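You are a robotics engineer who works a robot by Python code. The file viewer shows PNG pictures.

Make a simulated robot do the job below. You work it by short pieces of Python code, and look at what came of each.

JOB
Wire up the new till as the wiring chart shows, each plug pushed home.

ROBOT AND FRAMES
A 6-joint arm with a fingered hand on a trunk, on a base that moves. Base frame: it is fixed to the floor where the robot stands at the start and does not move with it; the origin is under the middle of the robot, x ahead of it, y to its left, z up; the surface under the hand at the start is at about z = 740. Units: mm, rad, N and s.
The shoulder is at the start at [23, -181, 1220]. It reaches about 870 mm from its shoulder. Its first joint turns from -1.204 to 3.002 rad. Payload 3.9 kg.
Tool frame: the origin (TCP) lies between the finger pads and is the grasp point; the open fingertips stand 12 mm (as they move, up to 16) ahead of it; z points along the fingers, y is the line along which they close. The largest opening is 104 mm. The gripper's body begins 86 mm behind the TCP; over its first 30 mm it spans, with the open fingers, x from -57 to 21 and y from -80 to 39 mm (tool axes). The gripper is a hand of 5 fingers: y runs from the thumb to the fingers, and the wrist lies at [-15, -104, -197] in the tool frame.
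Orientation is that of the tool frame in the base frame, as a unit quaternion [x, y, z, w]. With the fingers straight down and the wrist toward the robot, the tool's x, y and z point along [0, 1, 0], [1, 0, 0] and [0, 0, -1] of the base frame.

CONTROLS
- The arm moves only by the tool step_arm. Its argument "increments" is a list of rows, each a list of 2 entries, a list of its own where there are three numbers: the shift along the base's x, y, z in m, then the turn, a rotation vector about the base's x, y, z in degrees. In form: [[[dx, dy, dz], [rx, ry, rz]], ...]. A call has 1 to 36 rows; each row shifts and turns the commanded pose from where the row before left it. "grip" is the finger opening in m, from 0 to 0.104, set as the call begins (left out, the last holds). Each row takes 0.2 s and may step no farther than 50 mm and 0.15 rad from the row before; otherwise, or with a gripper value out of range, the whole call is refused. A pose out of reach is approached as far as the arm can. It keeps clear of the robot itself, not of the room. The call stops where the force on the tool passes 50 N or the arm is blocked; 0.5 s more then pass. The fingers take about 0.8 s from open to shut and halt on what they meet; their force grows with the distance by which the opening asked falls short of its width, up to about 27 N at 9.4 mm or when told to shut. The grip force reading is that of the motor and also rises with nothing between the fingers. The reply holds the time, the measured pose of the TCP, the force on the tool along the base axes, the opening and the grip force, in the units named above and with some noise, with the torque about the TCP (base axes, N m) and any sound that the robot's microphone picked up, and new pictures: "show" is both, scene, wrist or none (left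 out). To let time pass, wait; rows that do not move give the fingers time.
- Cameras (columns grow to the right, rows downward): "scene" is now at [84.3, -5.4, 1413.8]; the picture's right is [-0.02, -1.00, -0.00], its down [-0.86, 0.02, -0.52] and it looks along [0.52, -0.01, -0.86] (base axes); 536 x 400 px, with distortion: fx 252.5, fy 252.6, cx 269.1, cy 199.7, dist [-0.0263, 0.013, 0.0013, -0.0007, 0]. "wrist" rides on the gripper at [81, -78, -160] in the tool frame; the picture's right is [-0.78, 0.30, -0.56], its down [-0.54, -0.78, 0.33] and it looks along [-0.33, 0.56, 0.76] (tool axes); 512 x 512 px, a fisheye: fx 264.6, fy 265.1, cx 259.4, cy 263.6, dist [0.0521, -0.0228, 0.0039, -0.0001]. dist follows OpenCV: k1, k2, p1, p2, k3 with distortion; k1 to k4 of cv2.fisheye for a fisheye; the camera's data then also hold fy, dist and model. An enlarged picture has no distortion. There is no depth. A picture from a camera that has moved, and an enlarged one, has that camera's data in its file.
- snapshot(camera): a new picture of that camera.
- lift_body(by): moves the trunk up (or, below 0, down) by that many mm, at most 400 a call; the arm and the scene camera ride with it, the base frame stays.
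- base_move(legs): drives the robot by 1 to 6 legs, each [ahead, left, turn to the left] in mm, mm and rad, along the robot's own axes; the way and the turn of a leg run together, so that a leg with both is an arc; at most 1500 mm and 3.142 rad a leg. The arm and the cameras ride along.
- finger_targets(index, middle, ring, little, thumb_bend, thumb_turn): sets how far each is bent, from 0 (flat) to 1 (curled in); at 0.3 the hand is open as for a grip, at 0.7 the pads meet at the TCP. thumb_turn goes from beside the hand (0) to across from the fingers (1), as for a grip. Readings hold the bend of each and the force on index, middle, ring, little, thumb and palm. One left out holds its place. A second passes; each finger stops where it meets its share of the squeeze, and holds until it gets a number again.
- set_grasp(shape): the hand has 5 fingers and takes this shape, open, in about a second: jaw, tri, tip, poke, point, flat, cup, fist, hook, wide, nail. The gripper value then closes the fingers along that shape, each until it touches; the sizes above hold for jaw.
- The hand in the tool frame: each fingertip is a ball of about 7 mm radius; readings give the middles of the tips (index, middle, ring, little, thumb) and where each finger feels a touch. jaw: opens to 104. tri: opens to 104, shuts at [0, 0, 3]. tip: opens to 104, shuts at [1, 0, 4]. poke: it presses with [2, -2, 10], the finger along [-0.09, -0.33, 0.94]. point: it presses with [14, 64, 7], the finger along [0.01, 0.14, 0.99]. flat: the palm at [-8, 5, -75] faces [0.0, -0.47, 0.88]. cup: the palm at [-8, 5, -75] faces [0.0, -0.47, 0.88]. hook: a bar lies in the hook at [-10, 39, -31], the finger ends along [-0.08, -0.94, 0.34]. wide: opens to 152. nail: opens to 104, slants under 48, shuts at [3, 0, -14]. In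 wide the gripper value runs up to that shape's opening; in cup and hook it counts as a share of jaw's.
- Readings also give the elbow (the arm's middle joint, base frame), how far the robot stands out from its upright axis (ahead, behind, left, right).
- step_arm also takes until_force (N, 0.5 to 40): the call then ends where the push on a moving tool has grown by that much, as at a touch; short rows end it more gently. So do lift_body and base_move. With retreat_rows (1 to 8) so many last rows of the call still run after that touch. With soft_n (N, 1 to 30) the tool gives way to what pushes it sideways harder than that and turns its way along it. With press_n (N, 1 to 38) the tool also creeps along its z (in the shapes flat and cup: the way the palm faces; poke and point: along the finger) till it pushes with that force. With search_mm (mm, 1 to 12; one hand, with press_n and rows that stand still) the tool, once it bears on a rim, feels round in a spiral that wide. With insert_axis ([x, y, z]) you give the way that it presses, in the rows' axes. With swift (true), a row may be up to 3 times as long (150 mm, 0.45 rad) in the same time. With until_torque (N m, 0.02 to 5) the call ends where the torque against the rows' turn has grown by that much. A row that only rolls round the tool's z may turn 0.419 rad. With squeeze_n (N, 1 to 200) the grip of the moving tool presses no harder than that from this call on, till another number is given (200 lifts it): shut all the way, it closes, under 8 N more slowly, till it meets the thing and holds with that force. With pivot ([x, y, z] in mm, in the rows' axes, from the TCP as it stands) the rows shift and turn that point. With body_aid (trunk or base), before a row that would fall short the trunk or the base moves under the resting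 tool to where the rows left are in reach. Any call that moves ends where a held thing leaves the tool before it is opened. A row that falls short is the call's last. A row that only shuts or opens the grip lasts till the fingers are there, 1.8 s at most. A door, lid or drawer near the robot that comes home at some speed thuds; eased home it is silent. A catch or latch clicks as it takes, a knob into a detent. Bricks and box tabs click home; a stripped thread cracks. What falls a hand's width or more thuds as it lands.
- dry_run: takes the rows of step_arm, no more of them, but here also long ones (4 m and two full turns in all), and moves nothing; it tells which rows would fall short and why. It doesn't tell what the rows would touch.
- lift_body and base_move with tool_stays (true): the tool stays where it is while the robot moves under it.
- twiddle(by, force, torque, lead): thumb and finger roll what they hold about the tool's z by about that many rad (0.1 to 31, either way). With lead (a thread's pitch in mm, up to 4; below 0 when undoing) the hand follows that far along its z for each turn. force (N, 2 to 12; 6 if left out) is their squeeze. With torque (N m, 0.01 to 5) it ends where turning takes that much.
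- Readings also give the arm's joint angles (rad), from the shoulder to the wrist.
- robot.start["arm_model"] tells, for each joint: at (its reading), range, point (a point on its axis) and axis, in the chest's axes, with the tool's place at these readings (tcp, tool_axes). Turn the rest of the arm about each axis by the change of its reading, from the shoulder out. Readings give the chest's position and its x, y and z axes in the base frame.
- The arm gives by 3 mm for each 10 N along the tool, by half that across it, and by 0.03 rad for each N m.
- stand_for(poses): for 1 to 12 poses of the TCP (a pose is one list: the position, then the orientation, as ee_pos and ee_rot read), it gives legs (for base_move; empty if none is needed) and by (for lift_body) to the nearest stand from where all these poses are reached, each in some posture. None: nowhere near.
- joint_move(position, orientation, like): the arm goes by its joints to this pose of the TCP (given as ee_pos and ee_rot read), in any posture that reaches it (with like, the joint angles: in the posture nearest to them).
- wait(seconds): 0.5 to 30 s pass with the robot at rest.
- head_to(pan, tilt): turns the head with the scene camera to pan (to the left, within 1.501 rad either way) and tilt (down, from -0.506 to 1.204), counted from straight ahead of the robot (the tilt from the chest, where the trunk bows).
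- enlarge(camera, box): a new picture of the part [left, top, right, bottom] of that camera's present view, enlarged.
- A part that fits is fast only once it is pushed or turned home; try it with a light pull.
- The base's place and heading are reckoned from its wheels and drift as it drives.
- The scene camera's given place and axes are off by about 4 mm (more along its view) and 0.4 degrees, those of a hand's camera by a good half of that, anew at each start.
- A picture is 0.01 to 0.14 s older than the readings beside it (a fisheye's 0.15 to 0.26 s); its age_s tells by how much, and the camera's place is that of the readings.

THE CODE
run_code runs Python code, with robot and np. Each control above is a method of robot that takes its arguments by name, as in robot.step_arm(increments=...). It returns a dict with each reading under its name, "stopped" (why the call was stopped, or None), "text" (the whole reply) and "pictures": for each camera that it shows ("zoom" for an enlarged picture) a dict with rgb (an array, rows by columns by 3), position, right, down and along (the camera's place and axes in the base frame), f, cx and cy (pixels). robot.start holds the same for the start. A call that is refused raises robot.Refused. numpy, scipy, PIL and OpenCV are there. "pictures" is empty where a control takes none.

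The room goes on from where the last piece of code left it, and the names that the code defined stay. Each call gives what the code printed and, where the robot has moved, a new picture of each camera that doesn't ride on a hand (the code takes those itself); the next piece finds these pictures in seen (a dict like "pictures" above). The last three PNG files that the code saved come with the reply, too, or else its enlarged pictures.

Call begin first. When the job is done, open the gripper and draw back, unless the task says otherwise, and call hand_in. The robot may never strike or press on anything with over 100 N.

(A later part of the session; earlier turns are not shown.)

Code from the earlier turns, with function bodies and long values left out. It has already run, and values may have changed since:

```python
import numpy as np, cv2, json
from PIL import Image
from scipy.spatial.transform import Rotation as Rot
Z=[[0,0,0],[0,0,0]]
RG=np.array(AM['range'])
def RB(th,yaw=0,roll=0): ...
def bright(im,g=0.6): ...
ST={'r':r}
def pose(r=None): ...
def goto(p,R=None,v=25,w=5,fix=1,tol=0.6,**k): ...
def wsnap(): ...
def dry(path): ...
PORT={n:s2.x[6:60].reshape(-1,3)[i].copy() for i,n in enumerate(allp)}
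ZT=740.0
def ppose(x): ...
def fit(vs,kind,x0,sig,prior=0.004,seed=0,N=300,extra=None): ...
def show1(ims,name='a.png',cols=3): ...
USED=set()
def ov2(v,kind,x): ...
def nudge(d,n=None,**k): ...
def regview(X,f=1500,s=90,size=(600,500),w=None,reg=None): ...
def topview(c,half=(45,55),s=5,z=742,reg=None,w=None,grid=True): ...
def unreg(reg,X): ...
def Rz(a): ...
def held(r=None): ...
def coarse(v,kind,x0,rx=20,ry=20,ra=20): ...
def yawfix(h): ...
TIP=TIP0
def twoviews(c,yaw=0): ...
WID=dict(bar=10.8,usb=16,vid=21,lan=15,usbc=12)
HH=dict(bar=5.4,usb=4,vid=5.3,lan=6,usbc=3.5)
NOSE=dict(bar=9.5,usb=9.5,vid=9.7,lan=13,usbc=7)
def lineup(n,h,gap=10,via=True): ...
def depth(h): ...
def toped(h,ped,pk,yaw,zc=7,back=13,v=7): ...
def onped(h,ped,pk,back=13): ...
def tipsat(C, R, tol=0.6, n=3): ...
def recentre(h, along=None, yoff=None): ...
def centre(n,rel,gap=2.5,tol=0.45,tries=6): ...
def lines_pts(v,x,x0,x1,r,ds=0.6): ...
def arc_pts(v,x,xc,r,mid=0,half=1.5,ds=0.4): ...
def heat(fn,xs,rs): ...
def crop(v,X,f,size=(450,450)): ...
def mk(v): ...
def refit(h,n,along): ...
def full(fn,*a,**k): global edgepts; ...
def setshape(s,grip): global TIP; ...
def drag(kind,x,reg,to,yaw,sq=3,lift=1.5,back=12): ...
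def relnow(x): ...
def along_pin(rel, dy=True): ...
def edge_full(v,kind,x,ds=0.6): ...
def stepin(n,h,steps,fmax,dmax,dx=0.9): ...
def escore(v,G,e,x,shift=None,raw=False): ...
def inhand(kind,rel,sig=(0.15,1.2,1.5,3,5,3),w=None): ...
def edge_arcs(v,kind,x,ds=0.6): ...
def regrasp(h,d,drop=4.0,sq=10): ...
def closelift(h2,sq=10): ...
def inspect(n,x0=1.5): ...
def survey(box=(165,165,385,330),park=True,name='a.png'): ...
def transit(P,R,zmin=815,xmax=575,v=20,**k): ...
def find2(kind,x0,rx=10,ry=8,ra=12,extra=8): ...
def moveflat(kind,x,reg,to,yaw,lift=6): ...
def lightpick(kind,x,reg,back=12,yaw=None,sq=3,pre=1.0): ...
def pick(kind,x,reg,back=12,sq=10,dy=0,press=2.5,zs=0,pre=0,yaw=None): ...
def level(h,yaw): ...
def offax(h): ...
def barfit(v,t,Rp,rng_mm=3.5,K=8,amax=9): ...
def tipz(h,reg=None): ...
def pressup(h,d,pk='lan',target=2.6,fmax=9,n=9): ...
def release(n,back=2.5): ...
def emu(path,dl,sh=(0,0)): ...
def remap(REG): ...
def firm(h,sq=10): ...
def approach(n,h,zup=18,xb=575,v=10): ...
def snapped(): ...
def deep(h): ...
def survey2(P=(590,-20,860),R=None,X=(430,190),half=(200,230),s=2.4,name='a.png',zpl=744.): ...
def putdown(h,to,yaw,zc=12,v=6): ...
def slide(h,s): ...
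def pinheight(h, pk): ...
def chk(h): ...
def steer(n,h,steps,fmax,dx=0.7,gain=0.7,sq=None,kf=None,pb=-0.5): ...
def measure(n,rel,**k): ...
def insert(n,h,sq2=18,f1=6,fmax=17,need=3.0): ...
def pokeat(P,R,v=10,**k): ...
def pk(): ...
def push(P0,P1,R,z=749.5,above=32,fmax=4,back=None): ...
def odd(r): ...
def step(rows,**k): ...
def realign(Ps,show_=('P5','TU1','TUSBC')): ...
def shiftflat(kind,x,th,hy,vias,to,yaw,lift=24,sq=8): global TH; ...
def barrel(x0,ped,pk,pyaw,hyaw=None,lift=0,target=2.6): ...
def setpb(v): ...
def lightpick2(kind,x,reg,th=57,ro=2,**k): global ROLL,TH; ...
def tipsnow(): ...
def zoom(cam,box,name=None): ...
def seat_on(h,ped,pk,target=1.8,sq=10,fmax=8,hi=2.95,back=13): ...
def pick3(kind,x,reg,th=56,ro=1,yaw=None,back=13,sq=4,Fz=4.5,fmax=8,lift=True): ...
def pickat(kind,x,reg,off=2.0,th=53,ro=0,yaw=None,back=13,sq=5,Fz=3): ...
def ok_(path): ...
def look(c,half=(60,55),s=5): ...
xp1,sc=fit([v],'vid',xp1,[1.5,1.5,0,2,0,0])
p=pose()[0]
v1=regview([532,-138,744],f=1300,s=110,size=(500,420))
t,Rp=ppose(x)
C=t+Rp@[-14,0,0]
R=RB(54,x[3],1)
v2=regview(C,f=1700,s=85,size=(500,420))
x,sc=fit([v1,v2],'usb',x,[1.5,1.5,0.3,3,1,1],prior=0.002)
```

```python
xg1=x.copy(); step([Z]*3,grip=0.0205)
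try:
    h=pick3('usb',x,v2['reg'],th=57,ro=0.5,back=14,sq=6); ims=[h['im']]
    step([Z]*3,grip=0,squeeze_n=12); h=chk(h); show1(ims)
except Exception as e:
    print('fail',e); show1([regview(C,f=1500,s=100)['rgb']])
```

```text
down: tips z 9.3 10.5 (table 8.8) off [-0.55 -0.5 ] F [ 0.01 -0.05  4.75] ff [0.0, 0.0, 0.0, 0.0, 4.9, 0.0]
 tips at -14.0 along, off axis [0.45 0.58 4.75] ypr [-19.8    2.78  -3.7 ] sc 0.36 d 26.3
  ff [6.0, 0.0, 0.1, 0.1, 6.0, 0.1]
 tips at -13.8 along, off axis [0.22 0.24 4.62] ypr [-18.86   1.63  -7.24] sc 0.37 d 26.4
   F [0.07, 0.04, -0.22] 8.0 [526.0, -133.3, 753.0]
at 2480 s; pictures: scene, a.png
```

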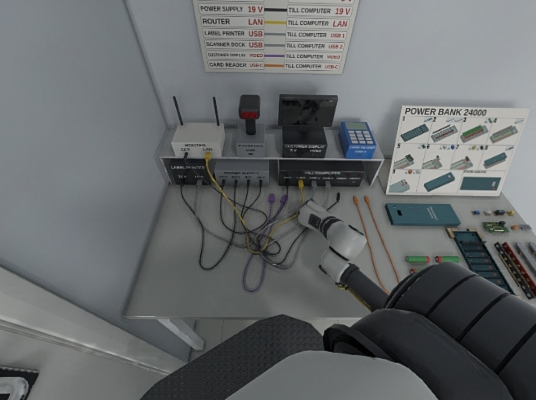

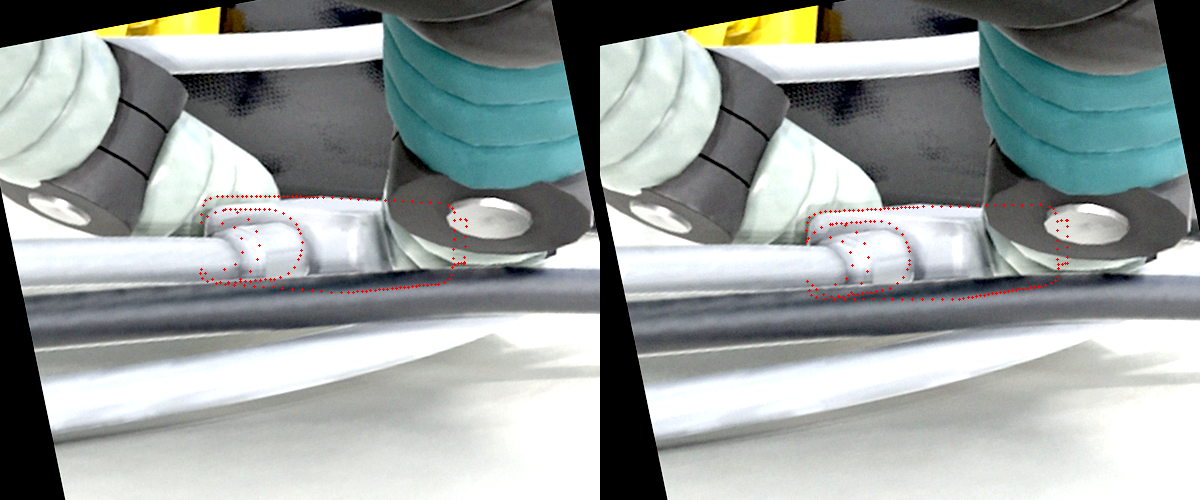

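```python
ims=[]
nudge([0,0,32],n=7); h=chk(h)
R=RB(54,0,1); goto([560,-60,795],R,v=12,w=3,fix=0); goto([575,0,790],R,v=12,fix=0); h=chk(h)
v=regview([585,0,748],f=1300,s=120,size=(600,500)); xp1,sc=coarse(v,'vid',xp1,6,6,8); print(xp1,sc)
show1(ims+[ov2(v,'vid',xp1)])
```

```text
tips at -13.7 along, off axis [0.05 0.05 5.23] ypr [-17.11   0.34  -2.06] sc 0.45 d 26.4
   F [0.24, 0.08, -0.21] 8.0 [525.8, -132.4, 785.4]
 tips at -13.4 along, off axis [ 0.36 -0.1   5.12] ypr [ 4.63  3.93 -3.62] sc 0.33 d 25.8
   F [-0.22, -0.16, -0.07] 7.9 [576.7, -0.5, 790.9]
[596.85   0.26 745.3   -3.86  -0.    -0.  ] 0.3645828984215025
at 2487 s; pictures: scene, a.png
```

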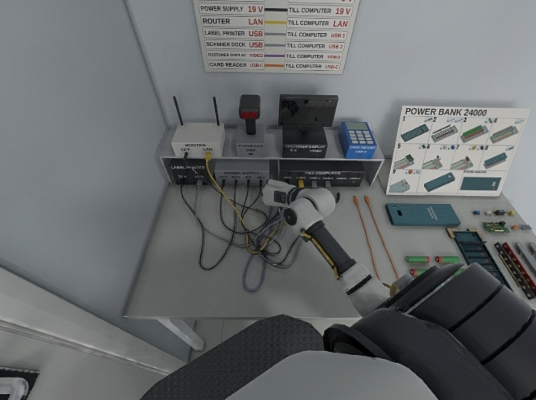

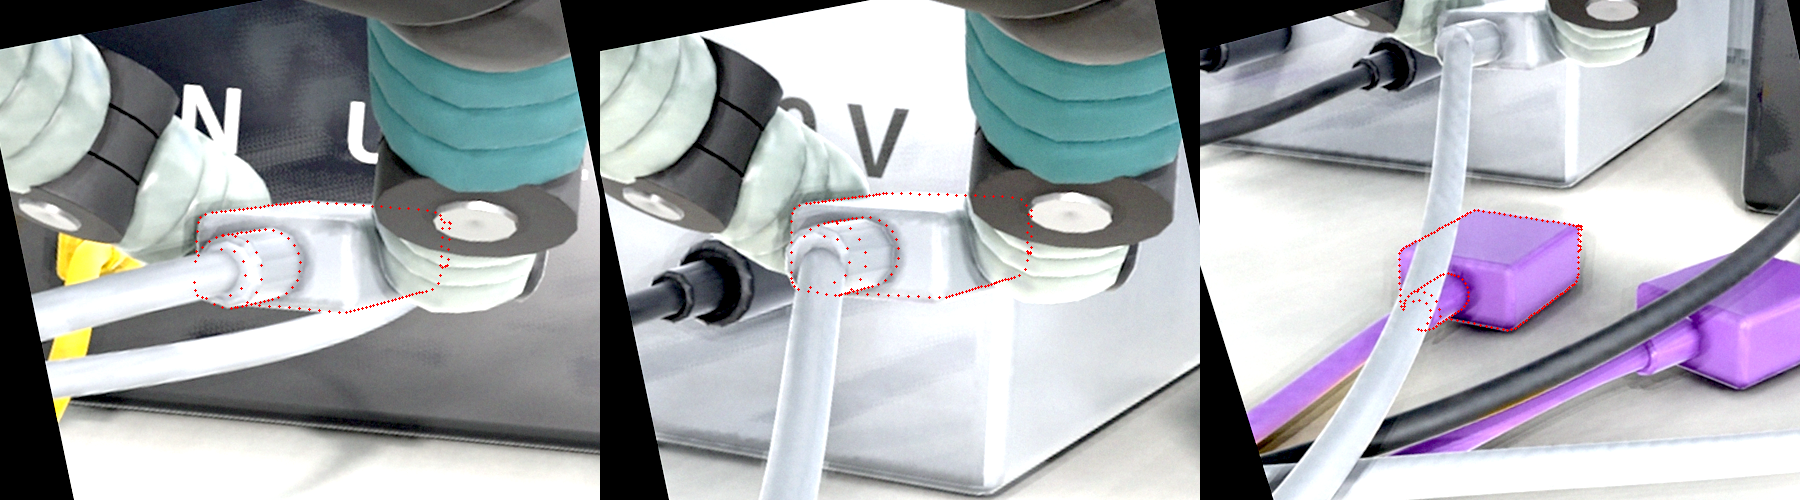

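```python
def setonped(h,v,xp,pkind='vid',th2=54,ro2=1,dxp=-1):
    kind=h['kind']; zt=ZT+2*HH[pkind]+HH[kind]; t,Rp=ppose(xp); ims=[]
    R=Rz(xp[3])@yawfix(h); rel=h['rel']; tg=lambda xp: np.r_[(ppose(xp)[0]+ppose(xp)[1]@[dxp,0,0])[:2],zt]
    goto(unreg(v['reg'],tg(xp))+[0,0,13]-R@rel[0],R,v=8,w=3,fix=0); ST['r']=robot.wait(seconds=0.5); assert held(),'lost'
    h=inhand(kind,h['rel']); depth(h)
    v=regview(tg(xp)-[10,0,3],f=1700,s=90,size=(500,420)); xp,sc=fit([v],pkind,xp,[1.0,1.2,0,2,0,0],prior=0.004); print(' ped',xp,round(sc,2)); ims.append(ov2(v,pkind,xp))
    d=unreg(v['reg'],tg(xp))-h['t']; print(' d',d); assert np.abs(d[:2]).max()<8
    nudge([d[0],d[1],d[2]+3],n=4)
    for i in range(9):
        r=step([[[0,0,-0.001],[0,0,0]],Z,Z,Z]); F=r['mean force']
        if F[2]>1.3: break
    print(' touch',i,F); x=np.r_[tg(xp),xp[3],0,0]
    step([Z]*4,grip=(WID[kind]+9)/1000); nudge([-2,0,14],n=4); ST['r']=robot.wait(seconds=0.5)
    C=x[:3]+ppose(x)[1]@[-13,0,0]; R=RB(35,x[3],3); goto(C+[-2,0,26]-R@TIP,R,fix=0,v=8,w=5); ST['r']=robot.wait(seconds=0.5)
    v1=regview(C,f=1700,s=85,size=(500,420)); x,sc=full(coarse,v1,kind,x,6,6,12); print(' on ped',x,round(sc,2))
    R=RB(50,x[3],ro2); goto(C+[-2,0,20]-R@TIP,R,fix=0,v=8,w=4,grip=(WID[kind]+8)/1000); ST['r']=robot.wait(seconds=0.5)
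    v2=regview(C,f=1700,s=85,size=(500,420)); x,sc=full(fit,[v1,v2],kind,x,[1.5,1.5,0.5,3,2,0 if kind=='bar' else 1],prior=0.002); print(' on ped',x,round(sc,2))
    return x,v2,xp,ims+[full(ov2,v1,kind,x),full(ov2,v2,kind,x)]
xp1=np.array([595.5,1,745.3,-2.5,0,0])
x,v2,xp1,ims=setonped(h,v,xp1); show1(ims)
```

```text
tips at -12.8 along, off axis [ 0.26 -0.38  5.23] ypr [ 4.68  2.45 -5.36] sc 0.26 d 26.1
 ped [597.69   0.11 745.3   -4.38  -0.    -0.  ] 0.43
 d [  2.59  -1.86 -14.36]
 touch 3 [0.75, -0.44, 2.73]
 on ped [600.77   2.43 754.6   18.3   -0.     0.  ] 0.53
 on ped [599.31   2.15 755.44  18.79   0.12   1.04] 0.52
at 2503 s; pictures: scene, a.png
```

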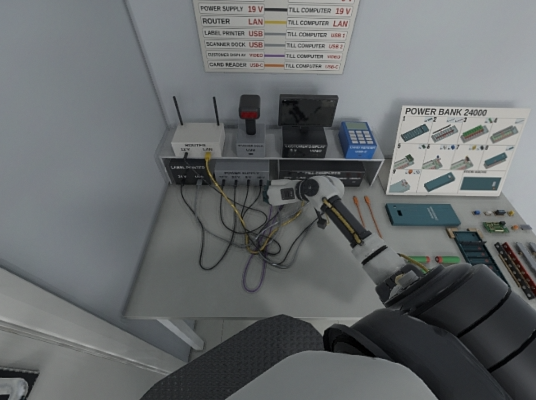

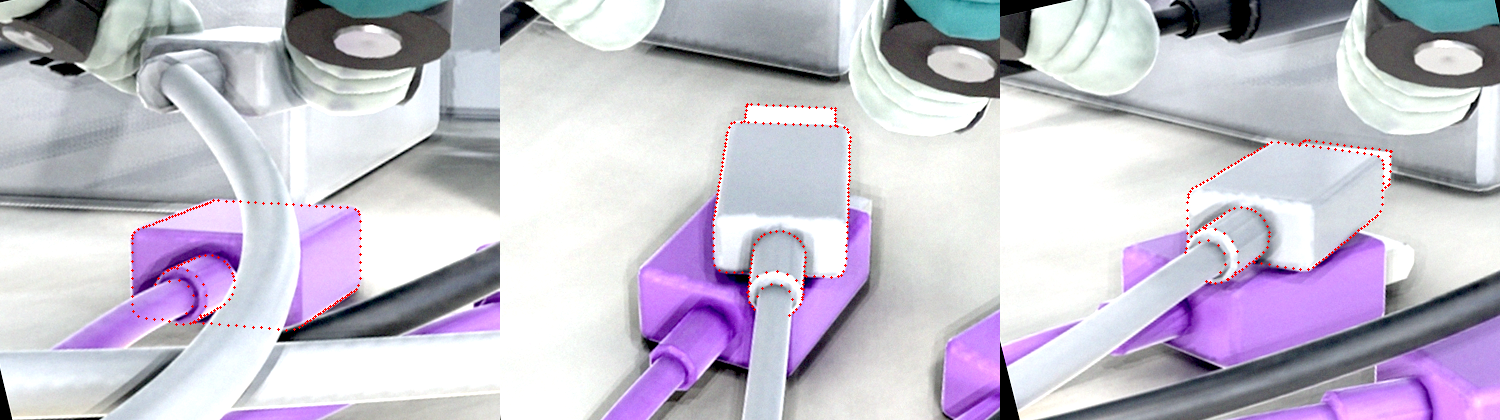

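```python
h=pickat('usb',x,v2['reg'],off=1.6,th=51,ro=3,back=14,sq=9,Fz=2.5); ims=[h['im']]
step([[[0,0,0.001],[0,0,0]]]*4,grip=0,squeeze_n=18); nudge([0,0,22],n=5); h=chk(h)
if offax(h)<4.0:
    R=yawfix(h); goto([590,40,840],R,v=12,w=3,fix=0); h=chk(h)
show1(ims)
```

```text
tips err [0.52 0.3  0.05] F [0.16 0.48 0.37] ff [0.2, 0.0, 0.0, 0.0, 0.0, 0.0]
 tips at -16.1 along, off axis [-0.32  1.83  1.72] ypr [12.78  3.16  0.92] sc 0.27 d 27.7
  ff [3.0, 0.1, 0.0, 0.1, 2.9, 0.1]
 tips at -14.8 along, off axis [-0.18  0.71  2.75] ypr [16.93  0.67  1.01] sc 0.49 d 25.5
   F [-0.06, -0.06, -0.19] 7.4 [582.0, -0.9, 790.0]
 tips at -14.6 along, off axis [-0.16  0.9   2.6 ] ypr [-2.78 -4.53 -2.23] sc 0.38 d 25.5
   F [-0.75, 0.12, 0.02] 7.3 [590.8, 39.5, 840.0]
at 2519 s; pictures: scene, a.png
```

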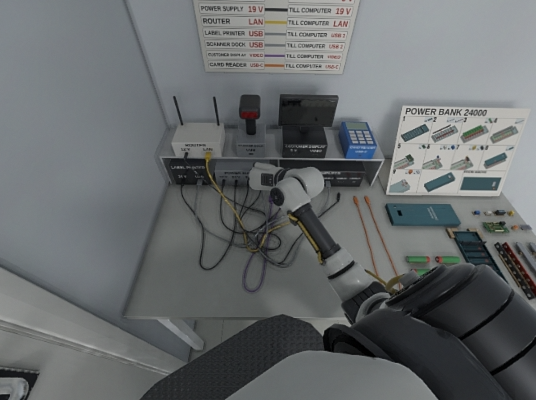

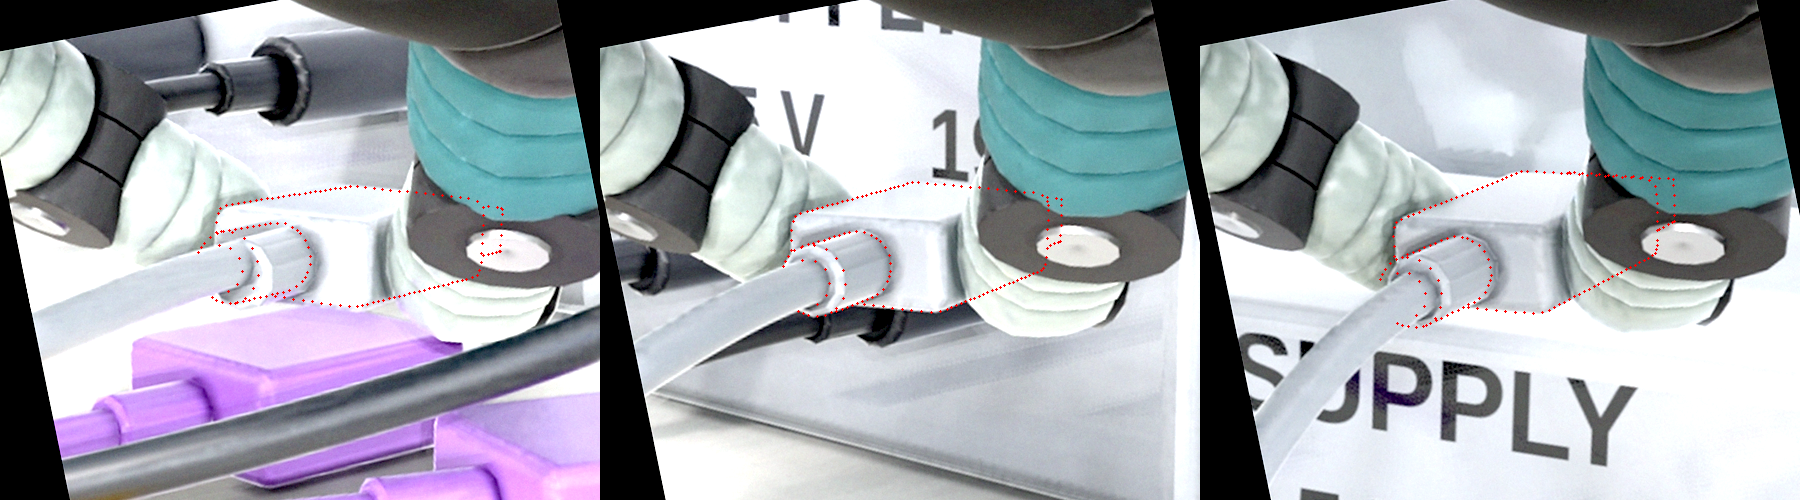

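```python
n='SUSB'; ims=[]
R=yawfix(h); P=PORT[n]-[20,0,0]-R@(h['rel'][0]+h['rel'][1]@[NOSE['usb'],0,0]); print(P,ok_([(P,R),(P+[35,0,0],R)]))
r=goto(P,R,v=12,w=3,fix=0)
h=measure(n,h['rel']); depth(h); ims=[h['im']]
h=lineup(n,h,gap=7); depth(h); ims.append(h['im'])
if np.abs(h['x'][3:6]).max()>1.5: h=lineup(n,h,gap=6); depth(h); ims.append(h['im'])
show1(ims)
```

```text
[600.99  71.11 898.24] ok
 SUSB: err=[19.8  0.3 -3.1] ypr=[ 0.9 -7.9  2.5] sc=0.39 deep=-17.2 tips at -14.8 along, off axis [-0.39  0.52  2.75] ypr [ 0.93 -7.9   2.55] sc 0.39 d 25.8
[614.1, 69.4, 900.4] None [0.01, -0.01, 0.0] 12.6 7.9 [7.4, 0.0, 0.0, 0.1, 7.5, 0.0] [0.9, 11.7, 4.4] [0.8, -13.6, 2.6] [[1.3, 8.0, 4.7], None, None, None, [-0.2, -8.0, 2.9]] None
 SUSB: err=[  6.8   1.5 -10.4] ypr=[  2.3 -15.4   0.9] sc=0.38 deep=4.2 tips at -14.3 along, off axis [-0.49  0.22  1.73] ypr [  2.27 -15.43   0.85] sc 0.38 d 25.3
[618.4, 73.1, 898.6] None [0.03, 0.02, 0.02] 12.5 7.4 [7.7, 0.1, 0.0, 0.0, 7.8, 0.1] [1.4, 12.8, 4.0] [-0.1, -13.0, 3.6] [[-0.9, 7.7, 4.0], None, None, None, [-0.3, -7.6, 3.5]] None
 SUSB: err=[ 4.3 -1.1 -4.8] ypr=[ 1.9 -6.4  1.3] sc=0.38 deep=-1.0 tips at -13.8 along, off axis [-0.14  1.08  0.93] ypr [ 1.94 -6.42  1.25] sc 0.38 d 25.8
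at 2533 s; pictures: scene, a.png
```

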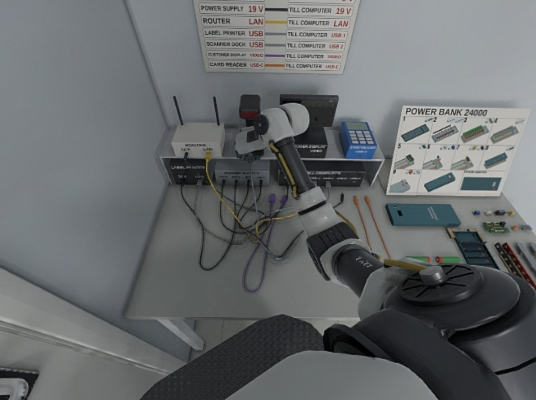

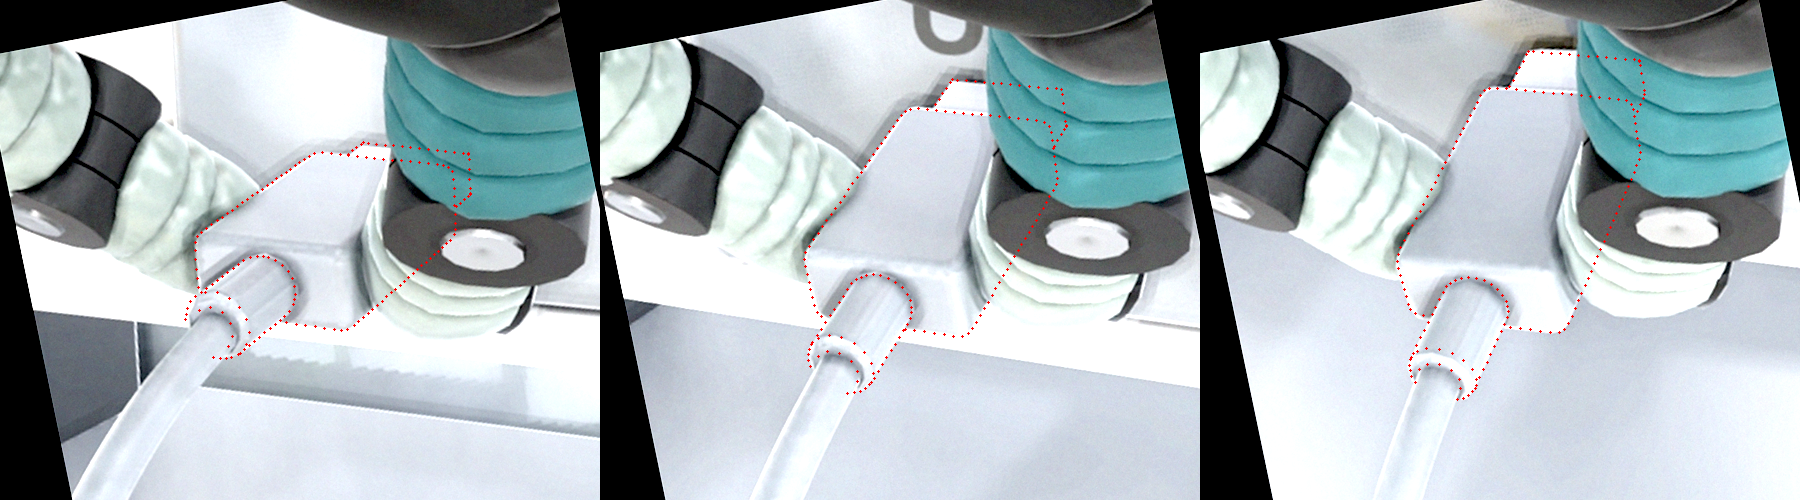

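```python
ims=[]
nudge([-25,0,0],n=5); r=step([[[0,0,0.001],[0,0,0]]]*3+[Z]*3,grip=0,squeeze_n=40); print(r['finger forces'])
ST['r']=robot.wait(seconds=1.5); h=chk(h)
print(Rot.from_matrix(pose()[1]@RB(50,0,4).T).as_rotvec(degrees=True))
w=wsnap(); z=zoom('scene',[170,90,370,290])
show1([h['im'],bright(w['rgb']),cv2.resize(bright(z['rgb']),(700,700))])
```

```text
[10.7, 0.0, 0.0, 0.0, 10.8, 0.1]
 tips at -13.9 along, off axis [-0.19  0.74  1.45] ypr [ 0.69 -7.18 -0.34] sc 0.32 d 25.4
   F [0.1, 0.01, -0.39] 10.6 [591.6, 74.4, 900.2]
[-3.23 25.53  0.2 ]
at 2538 s; pictures: scene
```

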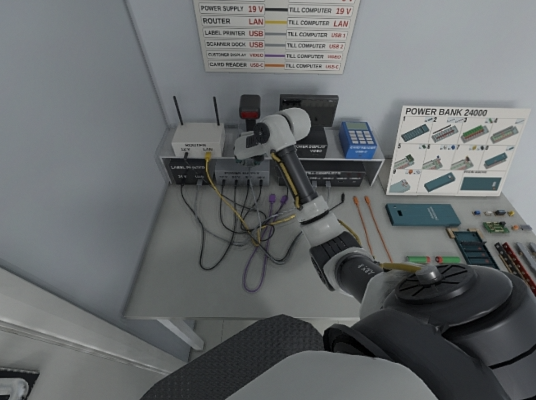

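```python
Image.fromarray(cv2.resize(bright(z['rgb']),(800,800))).save('b.png'); Image.fromarray(cv2.resize(bright(w['rgb']),(800,800))).save('c.png')
```

```text
at 2538 s; pictures: b.png, c.png
```

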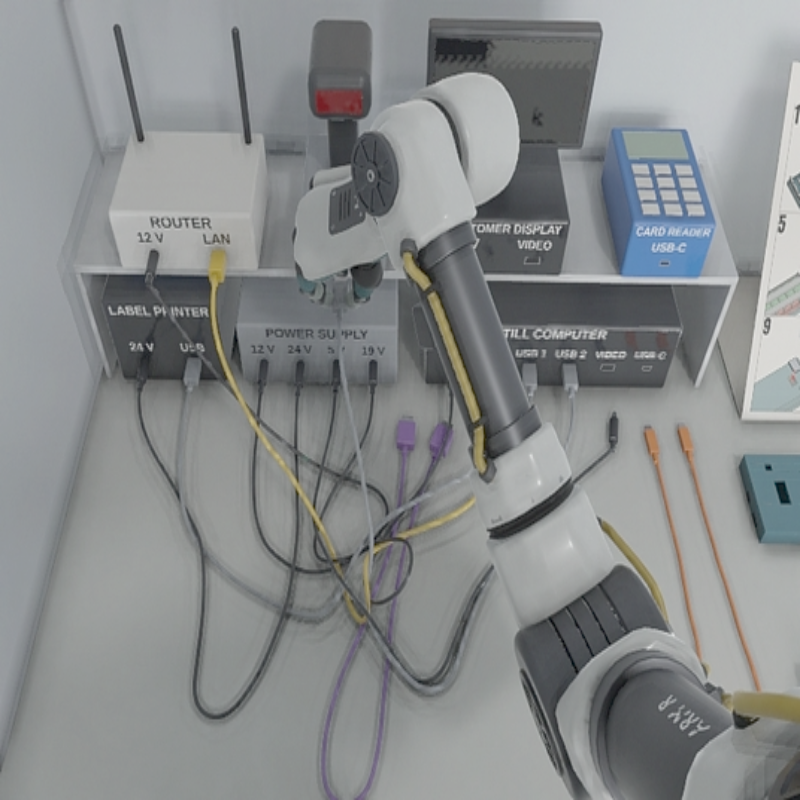

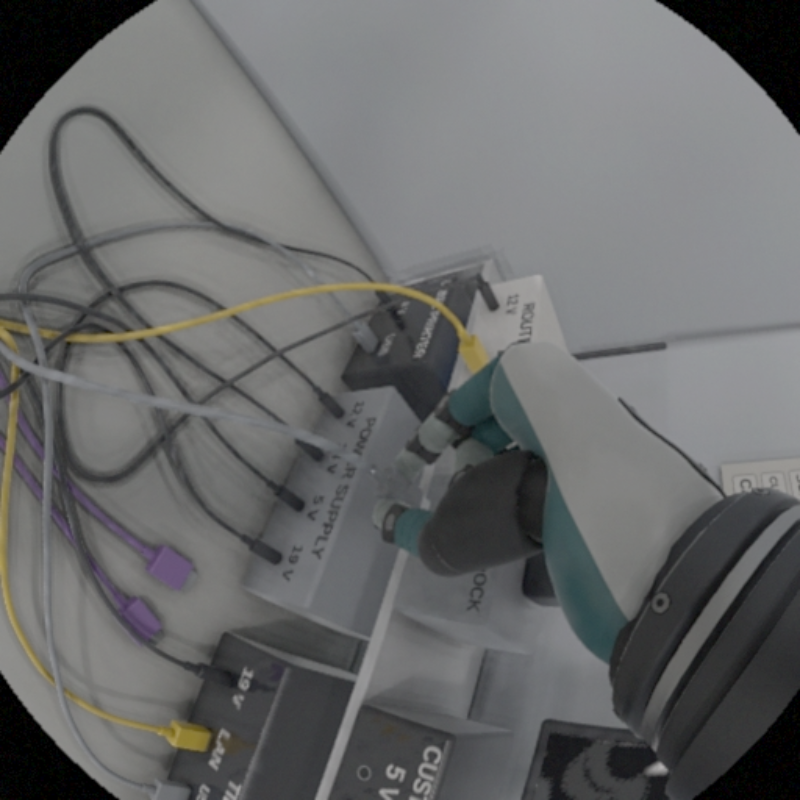

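```python
ims=[]
r=nudge([-4,0,40],n=8,until_force=3); print(r['stopped']); ST['r']=robot.wait(seconds=0.8); print(ST['r']['mean force'],held())
r=nudge([0,0,-60],n=8); 
goto([578,2,800],None,v=15,fix=0); ST['r']=robot.wait(seconds=0.5); h=inhand('usb',h['rel'],sig=(0.3,1.5,2,3,10,3)); h=chk(h)
v=regview([585,0,748],f=1300,s=120,size=(600,500)); xp1,sc=coarse(v,'vid',xp1,6,6,8); print(xp1,sc)
print(Rot.from_matrix(yawfix(h)@RB(50,0,4).T).as_rotvec(degrees=True))
show1(ims+[ov2(v,'vid',xp1)])
```

```text
None
[0.19, -0.24, -0.26] True
 tips at -13.8 along, off axis [-0.23  0.66  1.23] ypr [ 1.94 -9.76 -1.22] sc 0.36 d 26.1
   F [0.43, -0.12, -0.43] 10.6 [580.0, 1.8, 799.4]
[596.75  -1.58 745.3   -5.86  -0.     0.  ] 0.5312688692322964
[-2.06 35.25 -1.58]
at 2547 s; pictures: scene, a.png
```

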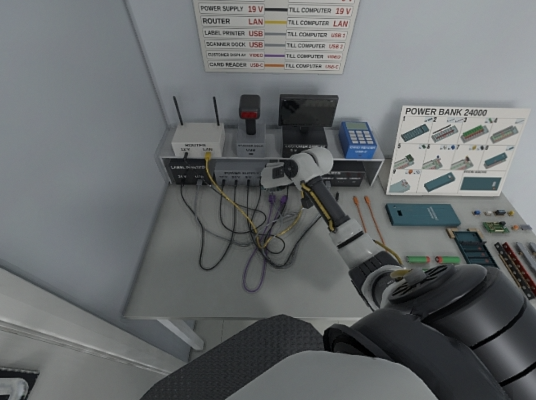

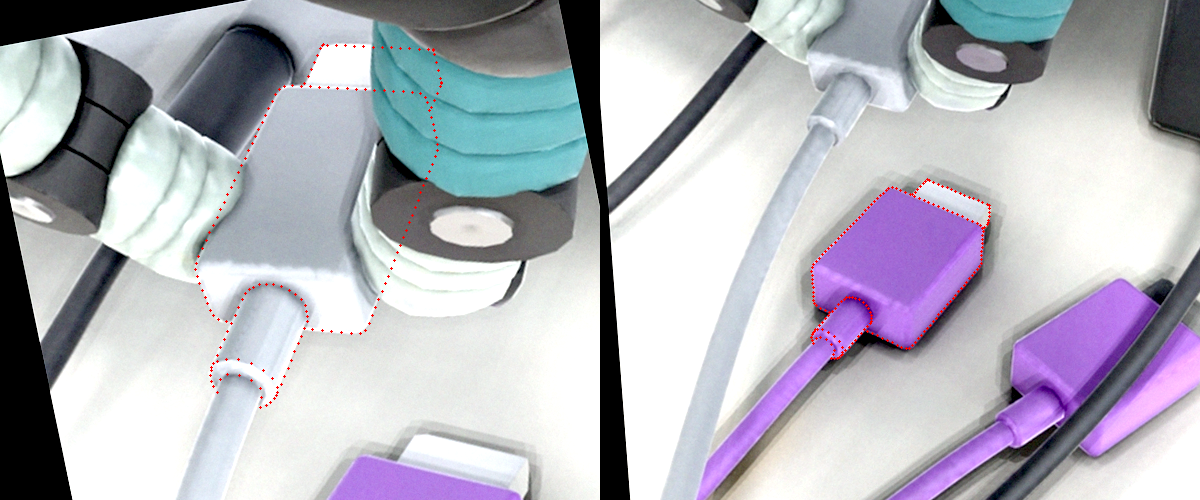

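```python
x,v2,xp1,ims=setonped(h,v,xp1,dxp=0); show1(ims)
```

```text
tips at -14.4 along, off axis [0.13 0.61 1.48] ypr [-7.99  1.71  0.84] sc 0.39 d 25.9
 ped [597.03  -1.97 745.3   -5.97  -0.    -0.  ] 0.39
 d [  1.     0.34 -12.05]
 touch 3 [-0.52, -0.13, 2.11]
 on ped [593.52  -0.7  754.6    6.06   0.    -0.  ] 0.2
 on ped [593.05  -0.86 754.97   6.23   0.58  -0.16] 0.18
at 2561 s; pictures: scene, a.png
```

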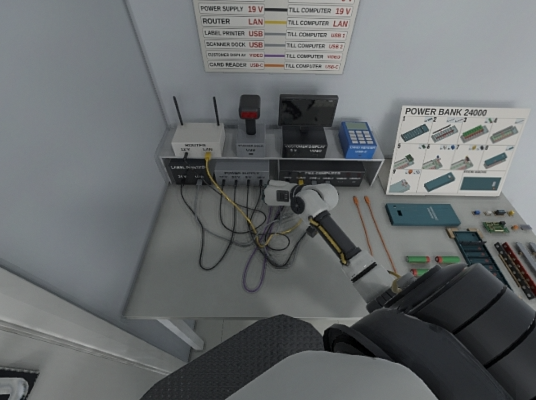

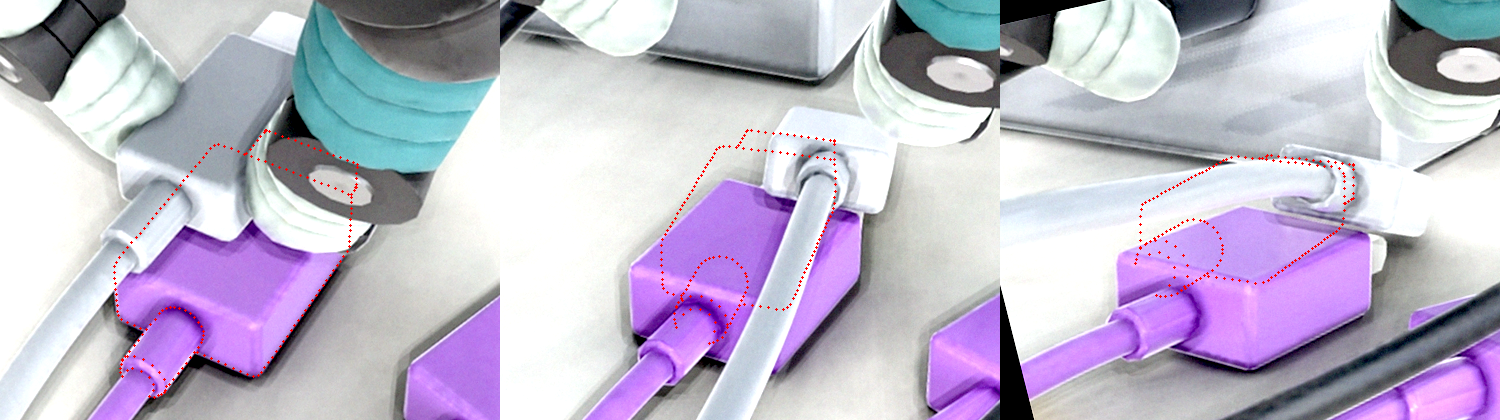

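```python
R=RB(25,10,3); goto(np.array([590,0,790.])-R@TIP,R,fix=0,v=8); ST['r']=robot.wait(seconds=0.5)
C=np.array([608,0,750.]); va=regview(C,f=1600,s=95,size=(500,420))
T=topview([605,0],half=(40,45),s=5,z=750,reg=va['reg'])
best=[]
for pit in (10,20,30):
    x0=np.array([622,2,746,10,pit,0.]); x,sc=full(coarse,va,'usb',x0,10,8,16); x,sc=full(fit,[va,v2],'usb',x,[2,2,2,4,5,4],prior=0.001); best.append((sc,x)); print(x,sc)
sc,x=max(best,key=lambda b:b[0])
show1([full(ov2,va,'usb',x),full(ov2,v2,'usb',x),T['show']])
```

```text
[619.43  -1.8  748.32  10.96  15.14   8.36] 0.34189142406095185
[616.92  -1.63 748.05  13.54  18.6    4.77] 0.42480633529863143
[616.92  -1.63 748.05  13.52  18.6    4.79] 0.4051506378284693
at 2563 s; pictures: scene, a.png
```

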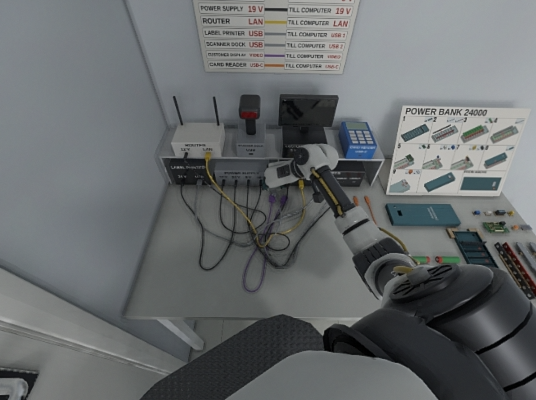

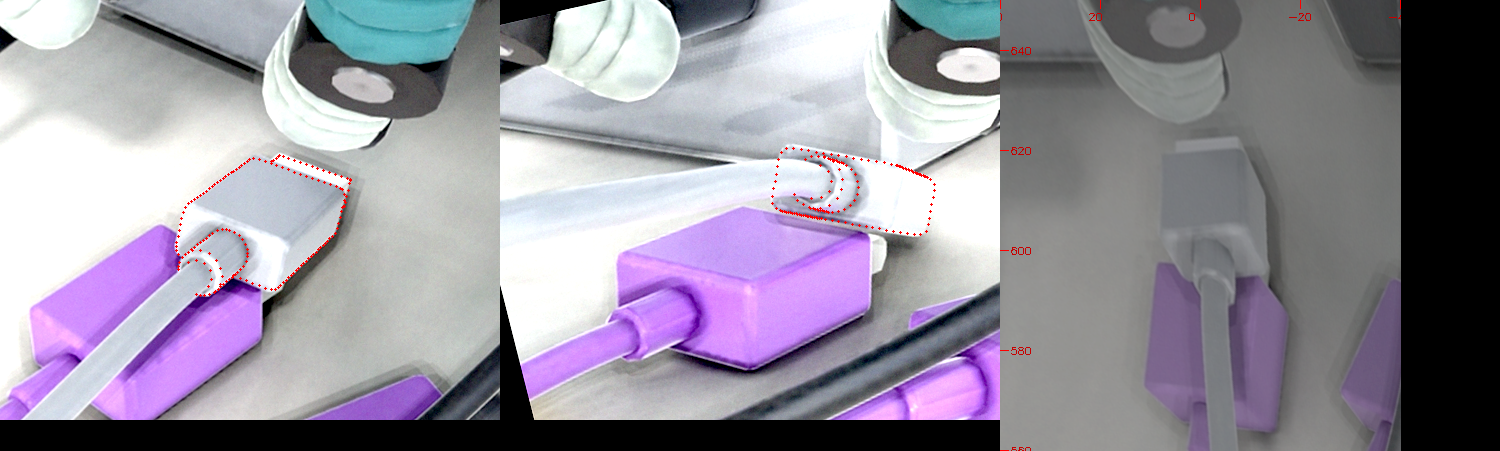

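```python
h=pickat('usb',x,va['reg'],off=1.6,th=41,ro=5,yaw=6,back=14.5,sq=9,Fz=2.5); ims=[h['im']]
step([[[0,0,0.001],[0,0,0]]]*4,grip=0,squeeze_n=40); nudge([-10,0,22],n=5); h=chk(h)
print(Rot.from_matrix(yawfix(h)@RB(50,0,4).T).as_rotvec(degrees=True))
show1(ims)
```

```text
tips err [ 0.78 -0.24 -0.29] F [ 0.3  -0.04  0.05] ff [0.1, 0.0, 0.1, 0.0, 0.1, 0.1]
 tips at -15.9 along, off axis [ 0.57 -0.63  1.2 ] ypr [12.54 19.25  5.97] sc 0.39 d 26.7
  ff [2.9, 0.0, 0.0, 0.0, 2.9, 0.0]
 tips at -16.2 along, off axis [ 0.77 -0.97  1.57] ypr [11.12 19.9   8.74] sc 0.41 d 26.1
   F [-0.46, -0.08, -0.28] 10.9 [589.5, -3.6, 787.2]
[ -7.04 -11.18  -3.5 ]
at 2574 s; pictures: scene, a.png
```

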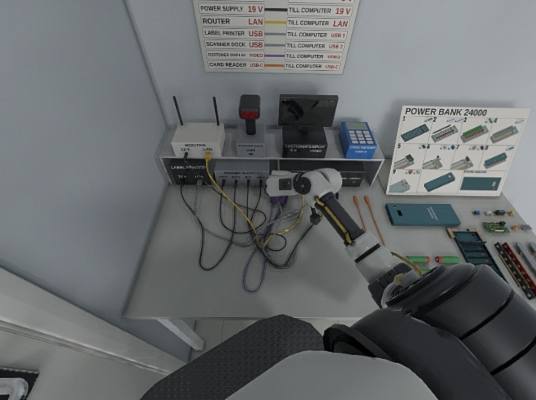

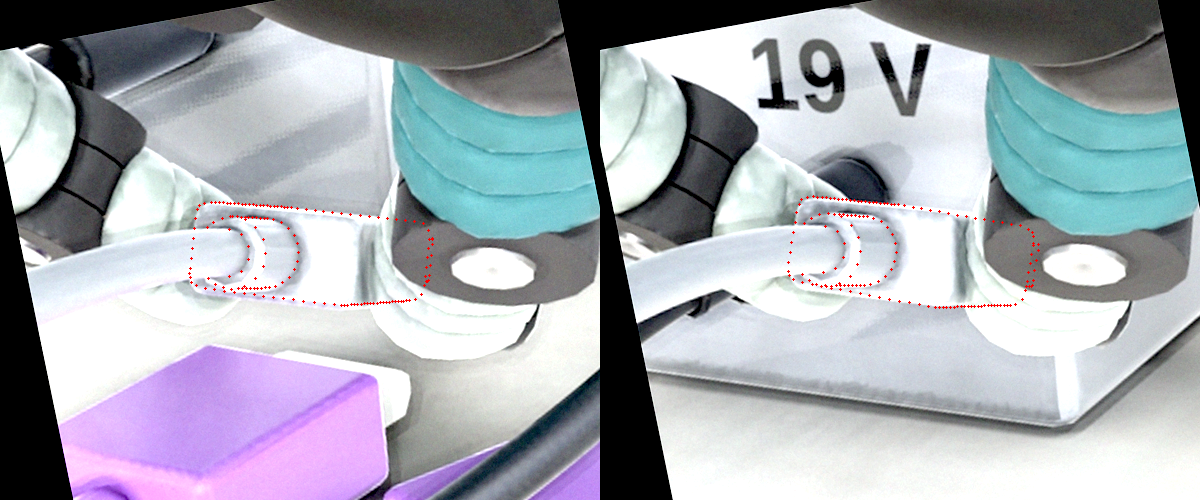

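```python
n='SUSB'; ims=[]
Ry=lambda a: Rot.from_euler('y',a,degrees=True).as_matrix()
R=Ry(6)@yawfix(h); P=PORT[n]-[14,0,0]-R@(h['rel'][0]+h['rel'][1]@[NOSE['usb'],0,0]); t=ok_([(P-[15,0,0],R),(P+[30,0,0],Ry(-6)@R)]); print(P,t); assert t=='ok'
r=goto(P-[15,0,0],R,v=15,w=4,fix=0); r=goto(P,R,v=10,fix=0)
h=measure(n,h['rel']); depth(h); ims=[h['im']]
h=lineup(n,h,gap=6); depth(h); ims.append(h['im'])
thn=50-Rot.from_matrix(pose()[1]@RB(50,0,4).T).as_rotvec(degrees=True)[1]; print('theta',thn)
if h['sc']>0.33 and np.abs(h['x'][3:6]).max()<3.5 and thn>38:
    h,im,ok=insert(n,h,sq2=40); ims+=im; print(ok)
show1(ims)
```

```text
[605.77  70.54 899.68] ok
 SUSB: err=[12.6  5.1 -5.6] ypr=[-5.4 -1.6 -1.8] sc=0.45 deep=3.9 tips at -16.6 along, off axis [-0.15 -0.95  2.07] ypr [-5.44 -1.63 -1.81] sc 0.45 d 25.0
[614.4, 69.7, 894.3] None [0.01, -0.02, 0.03] 12.4 12.0 [10.8, 0.0, 0.1, 0.0, 10.9, 0.1] [0.9, 11.8, 3.2] [1.0, -12.5, 2.3] [[-0.1, 8.0, 4.3], None, None, None, [0.7, -8.5, 2.5]] None
 SUSB: err=[ 4.7  1.4 -1. ] ypr=[ 0.1 -0.6 -0.4] sc=0.44 deep=-1.6 tips at -16.7 along, off axis [-0.01 -0.4   1.46] ypr [ 0.09 -0.59 -0.42] sc 0.44 d 24.3
theta 54.06212471580554
 centred [ 1.78 -0.31 -0.22] 2
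 SUSB: err=[ 1.7 -0.4 -0.3] ypr=[ 0.2 -0.7 -0.4] sc=0.45 deep=-2.2
 SUSB: err=[ 1.4  0.2 -0.5] ypr=[ 0.1 -0.9 -0.5] sc=0.45 deep=-0.7   F [-0.25, -0.12, 0.09] [-0.02, 0.0, 0.01] [10.8, 0.0, 0.1, 0.0, 10.8, 0.0] 
 SUSB: err=[ 1.  -0.6  0.3] ypr=[ 1.5 -1.1 -1. ] sc=0.43 deep=-2.3   F [0.07, -0.16, -0.39] [-0.03, 0.02, 0.01] [11.0, 0.1, 0.0, 0.0, 11.1, 0.0] 
 SUSB: err=[0.7 0.3 0.2] ypr=[ 1.  -1.3 -1. ] sc=0.47 deep=-0.4   F [-0.02, 0.12, -0.5] [-0.02, 0.01, -0.01] [11.1, 0.1, 0.0, 0.0, 11.1, 0.2] 
 SUSB: err=[ 0.4 -0.4  0.2] ypr=[ 0.9 -1.3 -0.7] sc=0.46 deep=-1.2   F [-0.18, -0.36, -0.5] [-0.02, -0.02, 0.0] [11.1, 0.0, 0.1, 0.1, 11.2, 0.0] 
 SUSB: err=[-1.5 -0.1 -0. ] ypr=[ 0.9 -1.4 -0.8] sc=0.47 deep=1.3   F [-0.45, -0.27, -0.39] [-0.02, -0.03, 0.02] [11.1, 0.0, 0.0, 0.1, 11.1, 0.1] 
 SUSB: err=[-2.4  0.2 -0.2] ypr=[ 1.  -2.  -0.6] sc=0.48 deep=2.8   F [-1.17, -0.02, 0.08] [0.02, 0.03, 0.01] [11.3, 0.1, 0.0, 0.1, 11.3, 0.0] 
 SUSB: err=[-2.5  0.  -0.3] ypr=[ 1.3 -1.9 -0.8] sc=0.47 deep=2.7   F [-1.2, 0.06, 0.04] [-0.01, -0.01, 0.01] [11.4, 0.0, 0.0, 0.0, 11.2, 0.0] 
 SUSB: err=[-2.5 -0.1 -0.2] ypr=[ 0.5 -2.1  0.5] sc=0.46 deep=2.5   F [-1.05, -0.37, -0.14] [0.01, -0.01, 0.01] [11.0, 0.1, 0.1, 0.0, 11.1, 0.1] 
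 SUSB: err=[-3.7  1.3  1.2] ypr=[ 1.6  1.5 -1. ] sc=0.32 deep=5.2   F [-1.54, -0.41, -0.83] 13.3 12.6 off 0.7
 SUSB: err=[-4.3 -0.3 -0.2] ypr=[ 2.3 -2.9  1.4] sc=0.48 deep=3.8   F [-2.47, 0.8, -0.55] 23.3 22.7 off 1.8
 SUSB: err=[-4.6 -0.5 -0.1] ypr=[ 0.9 -2.7  1.7] sc=0.45 deep=3.8   F [-3.28, 0.25, -0.52] 26.1 25.8 off 1.9
 SUSB: err=[-5.1 -0.4 -0.2] ypr=[ 0.5 -2.8  1.8] sc=0.46 deep=4.4   F [-3.78, 0.51, -0.9] 26.1 25.8 off 1.2
 SUSB: err=[-5.4 -0.3 -0.1] ypr=[-0.1 -0.4  2. ] sc=0.48 deep=5.0   F [-4.77, -0.13, -0.99] 26.8 27.0 off 1.7
 SUSB: err=[-5.4 -0.3 -0.1] ypr=[-0.2 -0.6  1.9] sc=0.47 deep=4.9   F [-5.75, -0.64, -1.16] 26.7 27.2 off 1.8
 SUSB: err=[-5.8 -1.1  0.1] ypr=[ 1.  -0.7  2.3] sc=0.45 deep=3.7   F [-7.39, -1.45, -0.93] 26.1 27.5 off 1.8
 deep 4.886313327936032
 SUSB: err=[-6.3 -0.3  0. ] ypr=[ 0.5 -1.2  1. ] sc=0.48 deep=5.8   F [-7.79, -1.39, -0.68] 26.6 27.6 off 1.6
 SUSB: err=[-6.6 -0.1 -0.2] ypr=[ 0.6 -1.6  0.7] sc=0.48 deep=6.6   F [-8.77, -1.02, -1.15] 26.8 27.5 off 1.7
 SUSB: err=[-6.9 -0.2 -0.2] ypr=[ 0.8 -2.1  0.7] sc=0.48 deep=6.8   F [-9.12, -0.79, -1.15] 27.1 27.6 off 1.7
 SUSB: err=[-7.1 -0.1 -0.2] ypr=[ 0.8 -2.2  0.7] sc=0.48 deep=7.0   F [-10.11, -0.94, -0.96] 27.3 27.6 off 1.7
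 SUSB: err=[-8.1 -0.3 -0.2] ypr=[ 1.  -2.2  0.9] sc=0.48 deep=7.8   F [-12.44, -0.47, -1.05] 27.9 27.9 off 1.8
 SUSB: err=[-8.2 -0.3 -0.3] ypr=[ 1.3 -3.3  0.7] sc=0.47 deep=8.0   F [-12.62, -0.97, -0.45] 27.9 27.9 off 1.8
 SUSB: err=[-10.2  -0.2  -0.3] ypr=[ 1.3 -2.2  0.5] sc=0.49 deep=10.1   F [-10.01, -0.29, -0.4] 27.7 27.5 off 1.7
True
at 2608 s; pictures: scene, a.png
```

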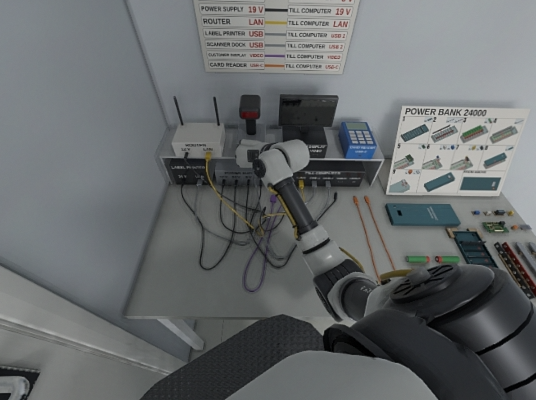

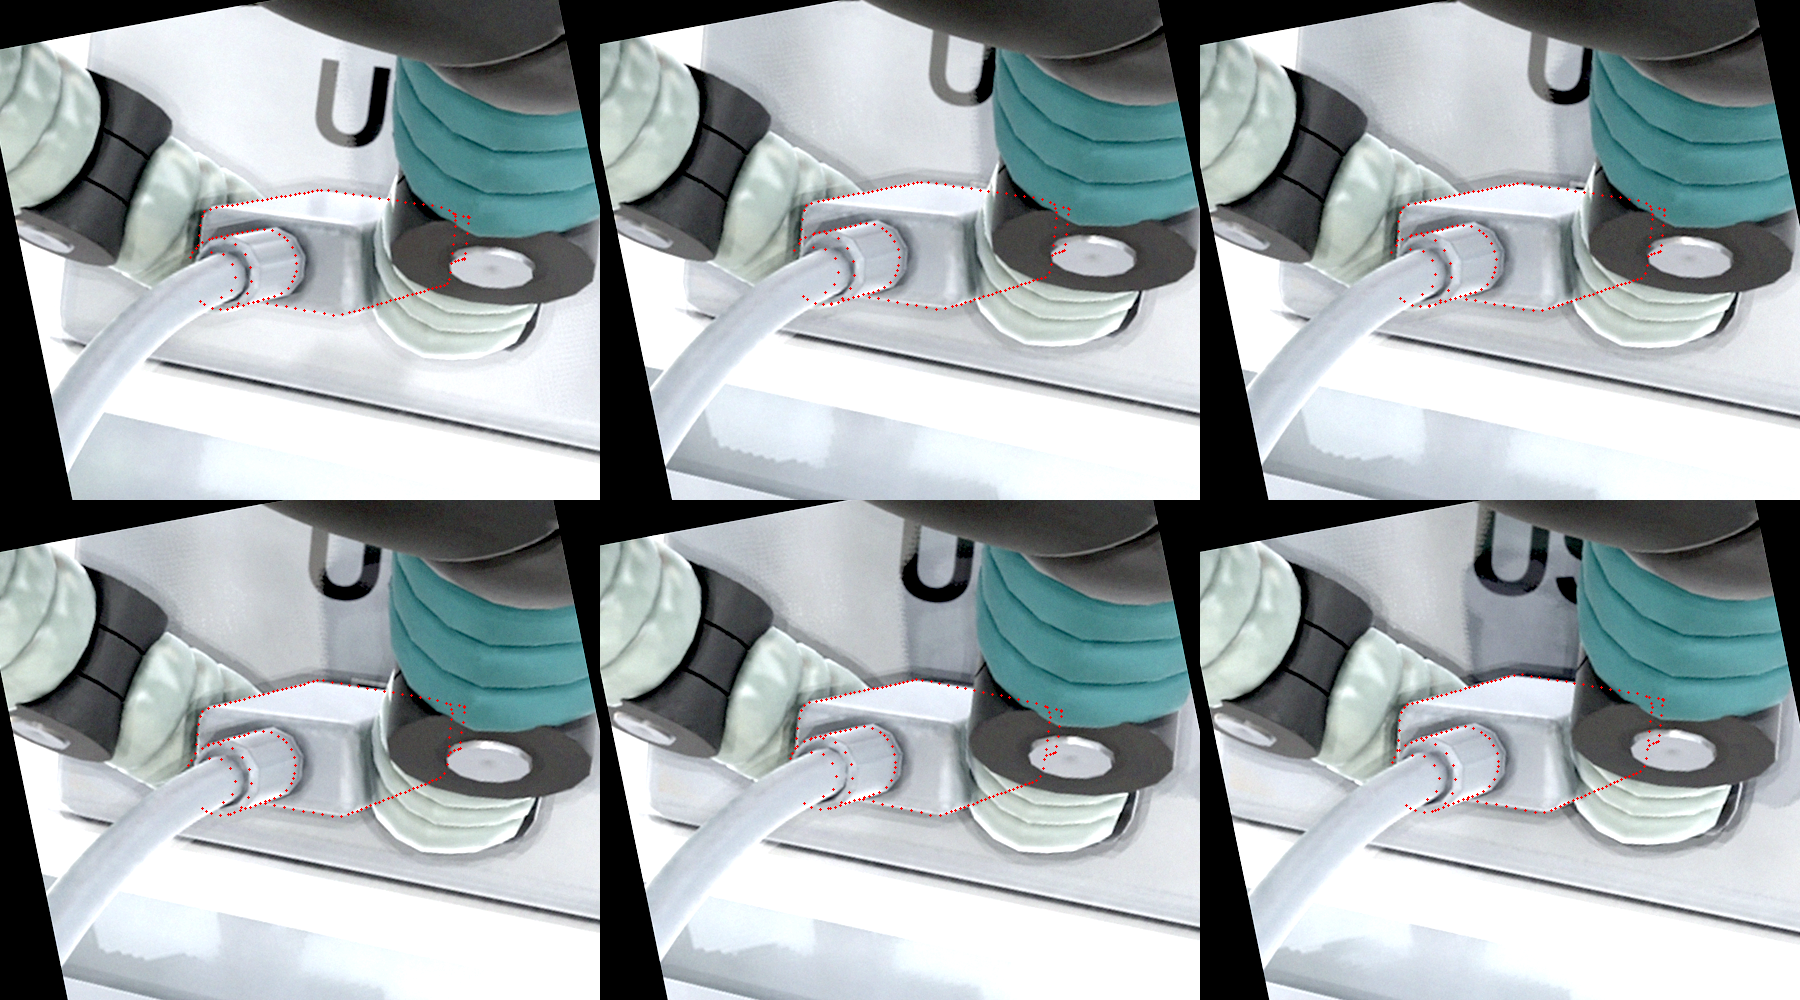

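```python
im=release('SUSB'); print(len(USED))
p=pose()[0]; goto([605,p[1],932],None,fix=0,v=12); goto([585,-20,930],RB(45,0,0),fix=0); goto([560,-100,870],RB(40,0,0),fix=0)
print(ok_([([570,-300,830],RB(40,-10))]))
show1([im],name='b.png')
```

```text
home F [-10.41, -0.36, -0.91]
 seated SUSB gap [-1.02 -0.03  0.17] [ 1.63 -1.26 -1.14] 0.59
13
 row 1 (row 1: the arm can't take that pose from this posture; short by 129.0 mm and 0.105 ra
at 2618 s; pictures: scene, b.png
```

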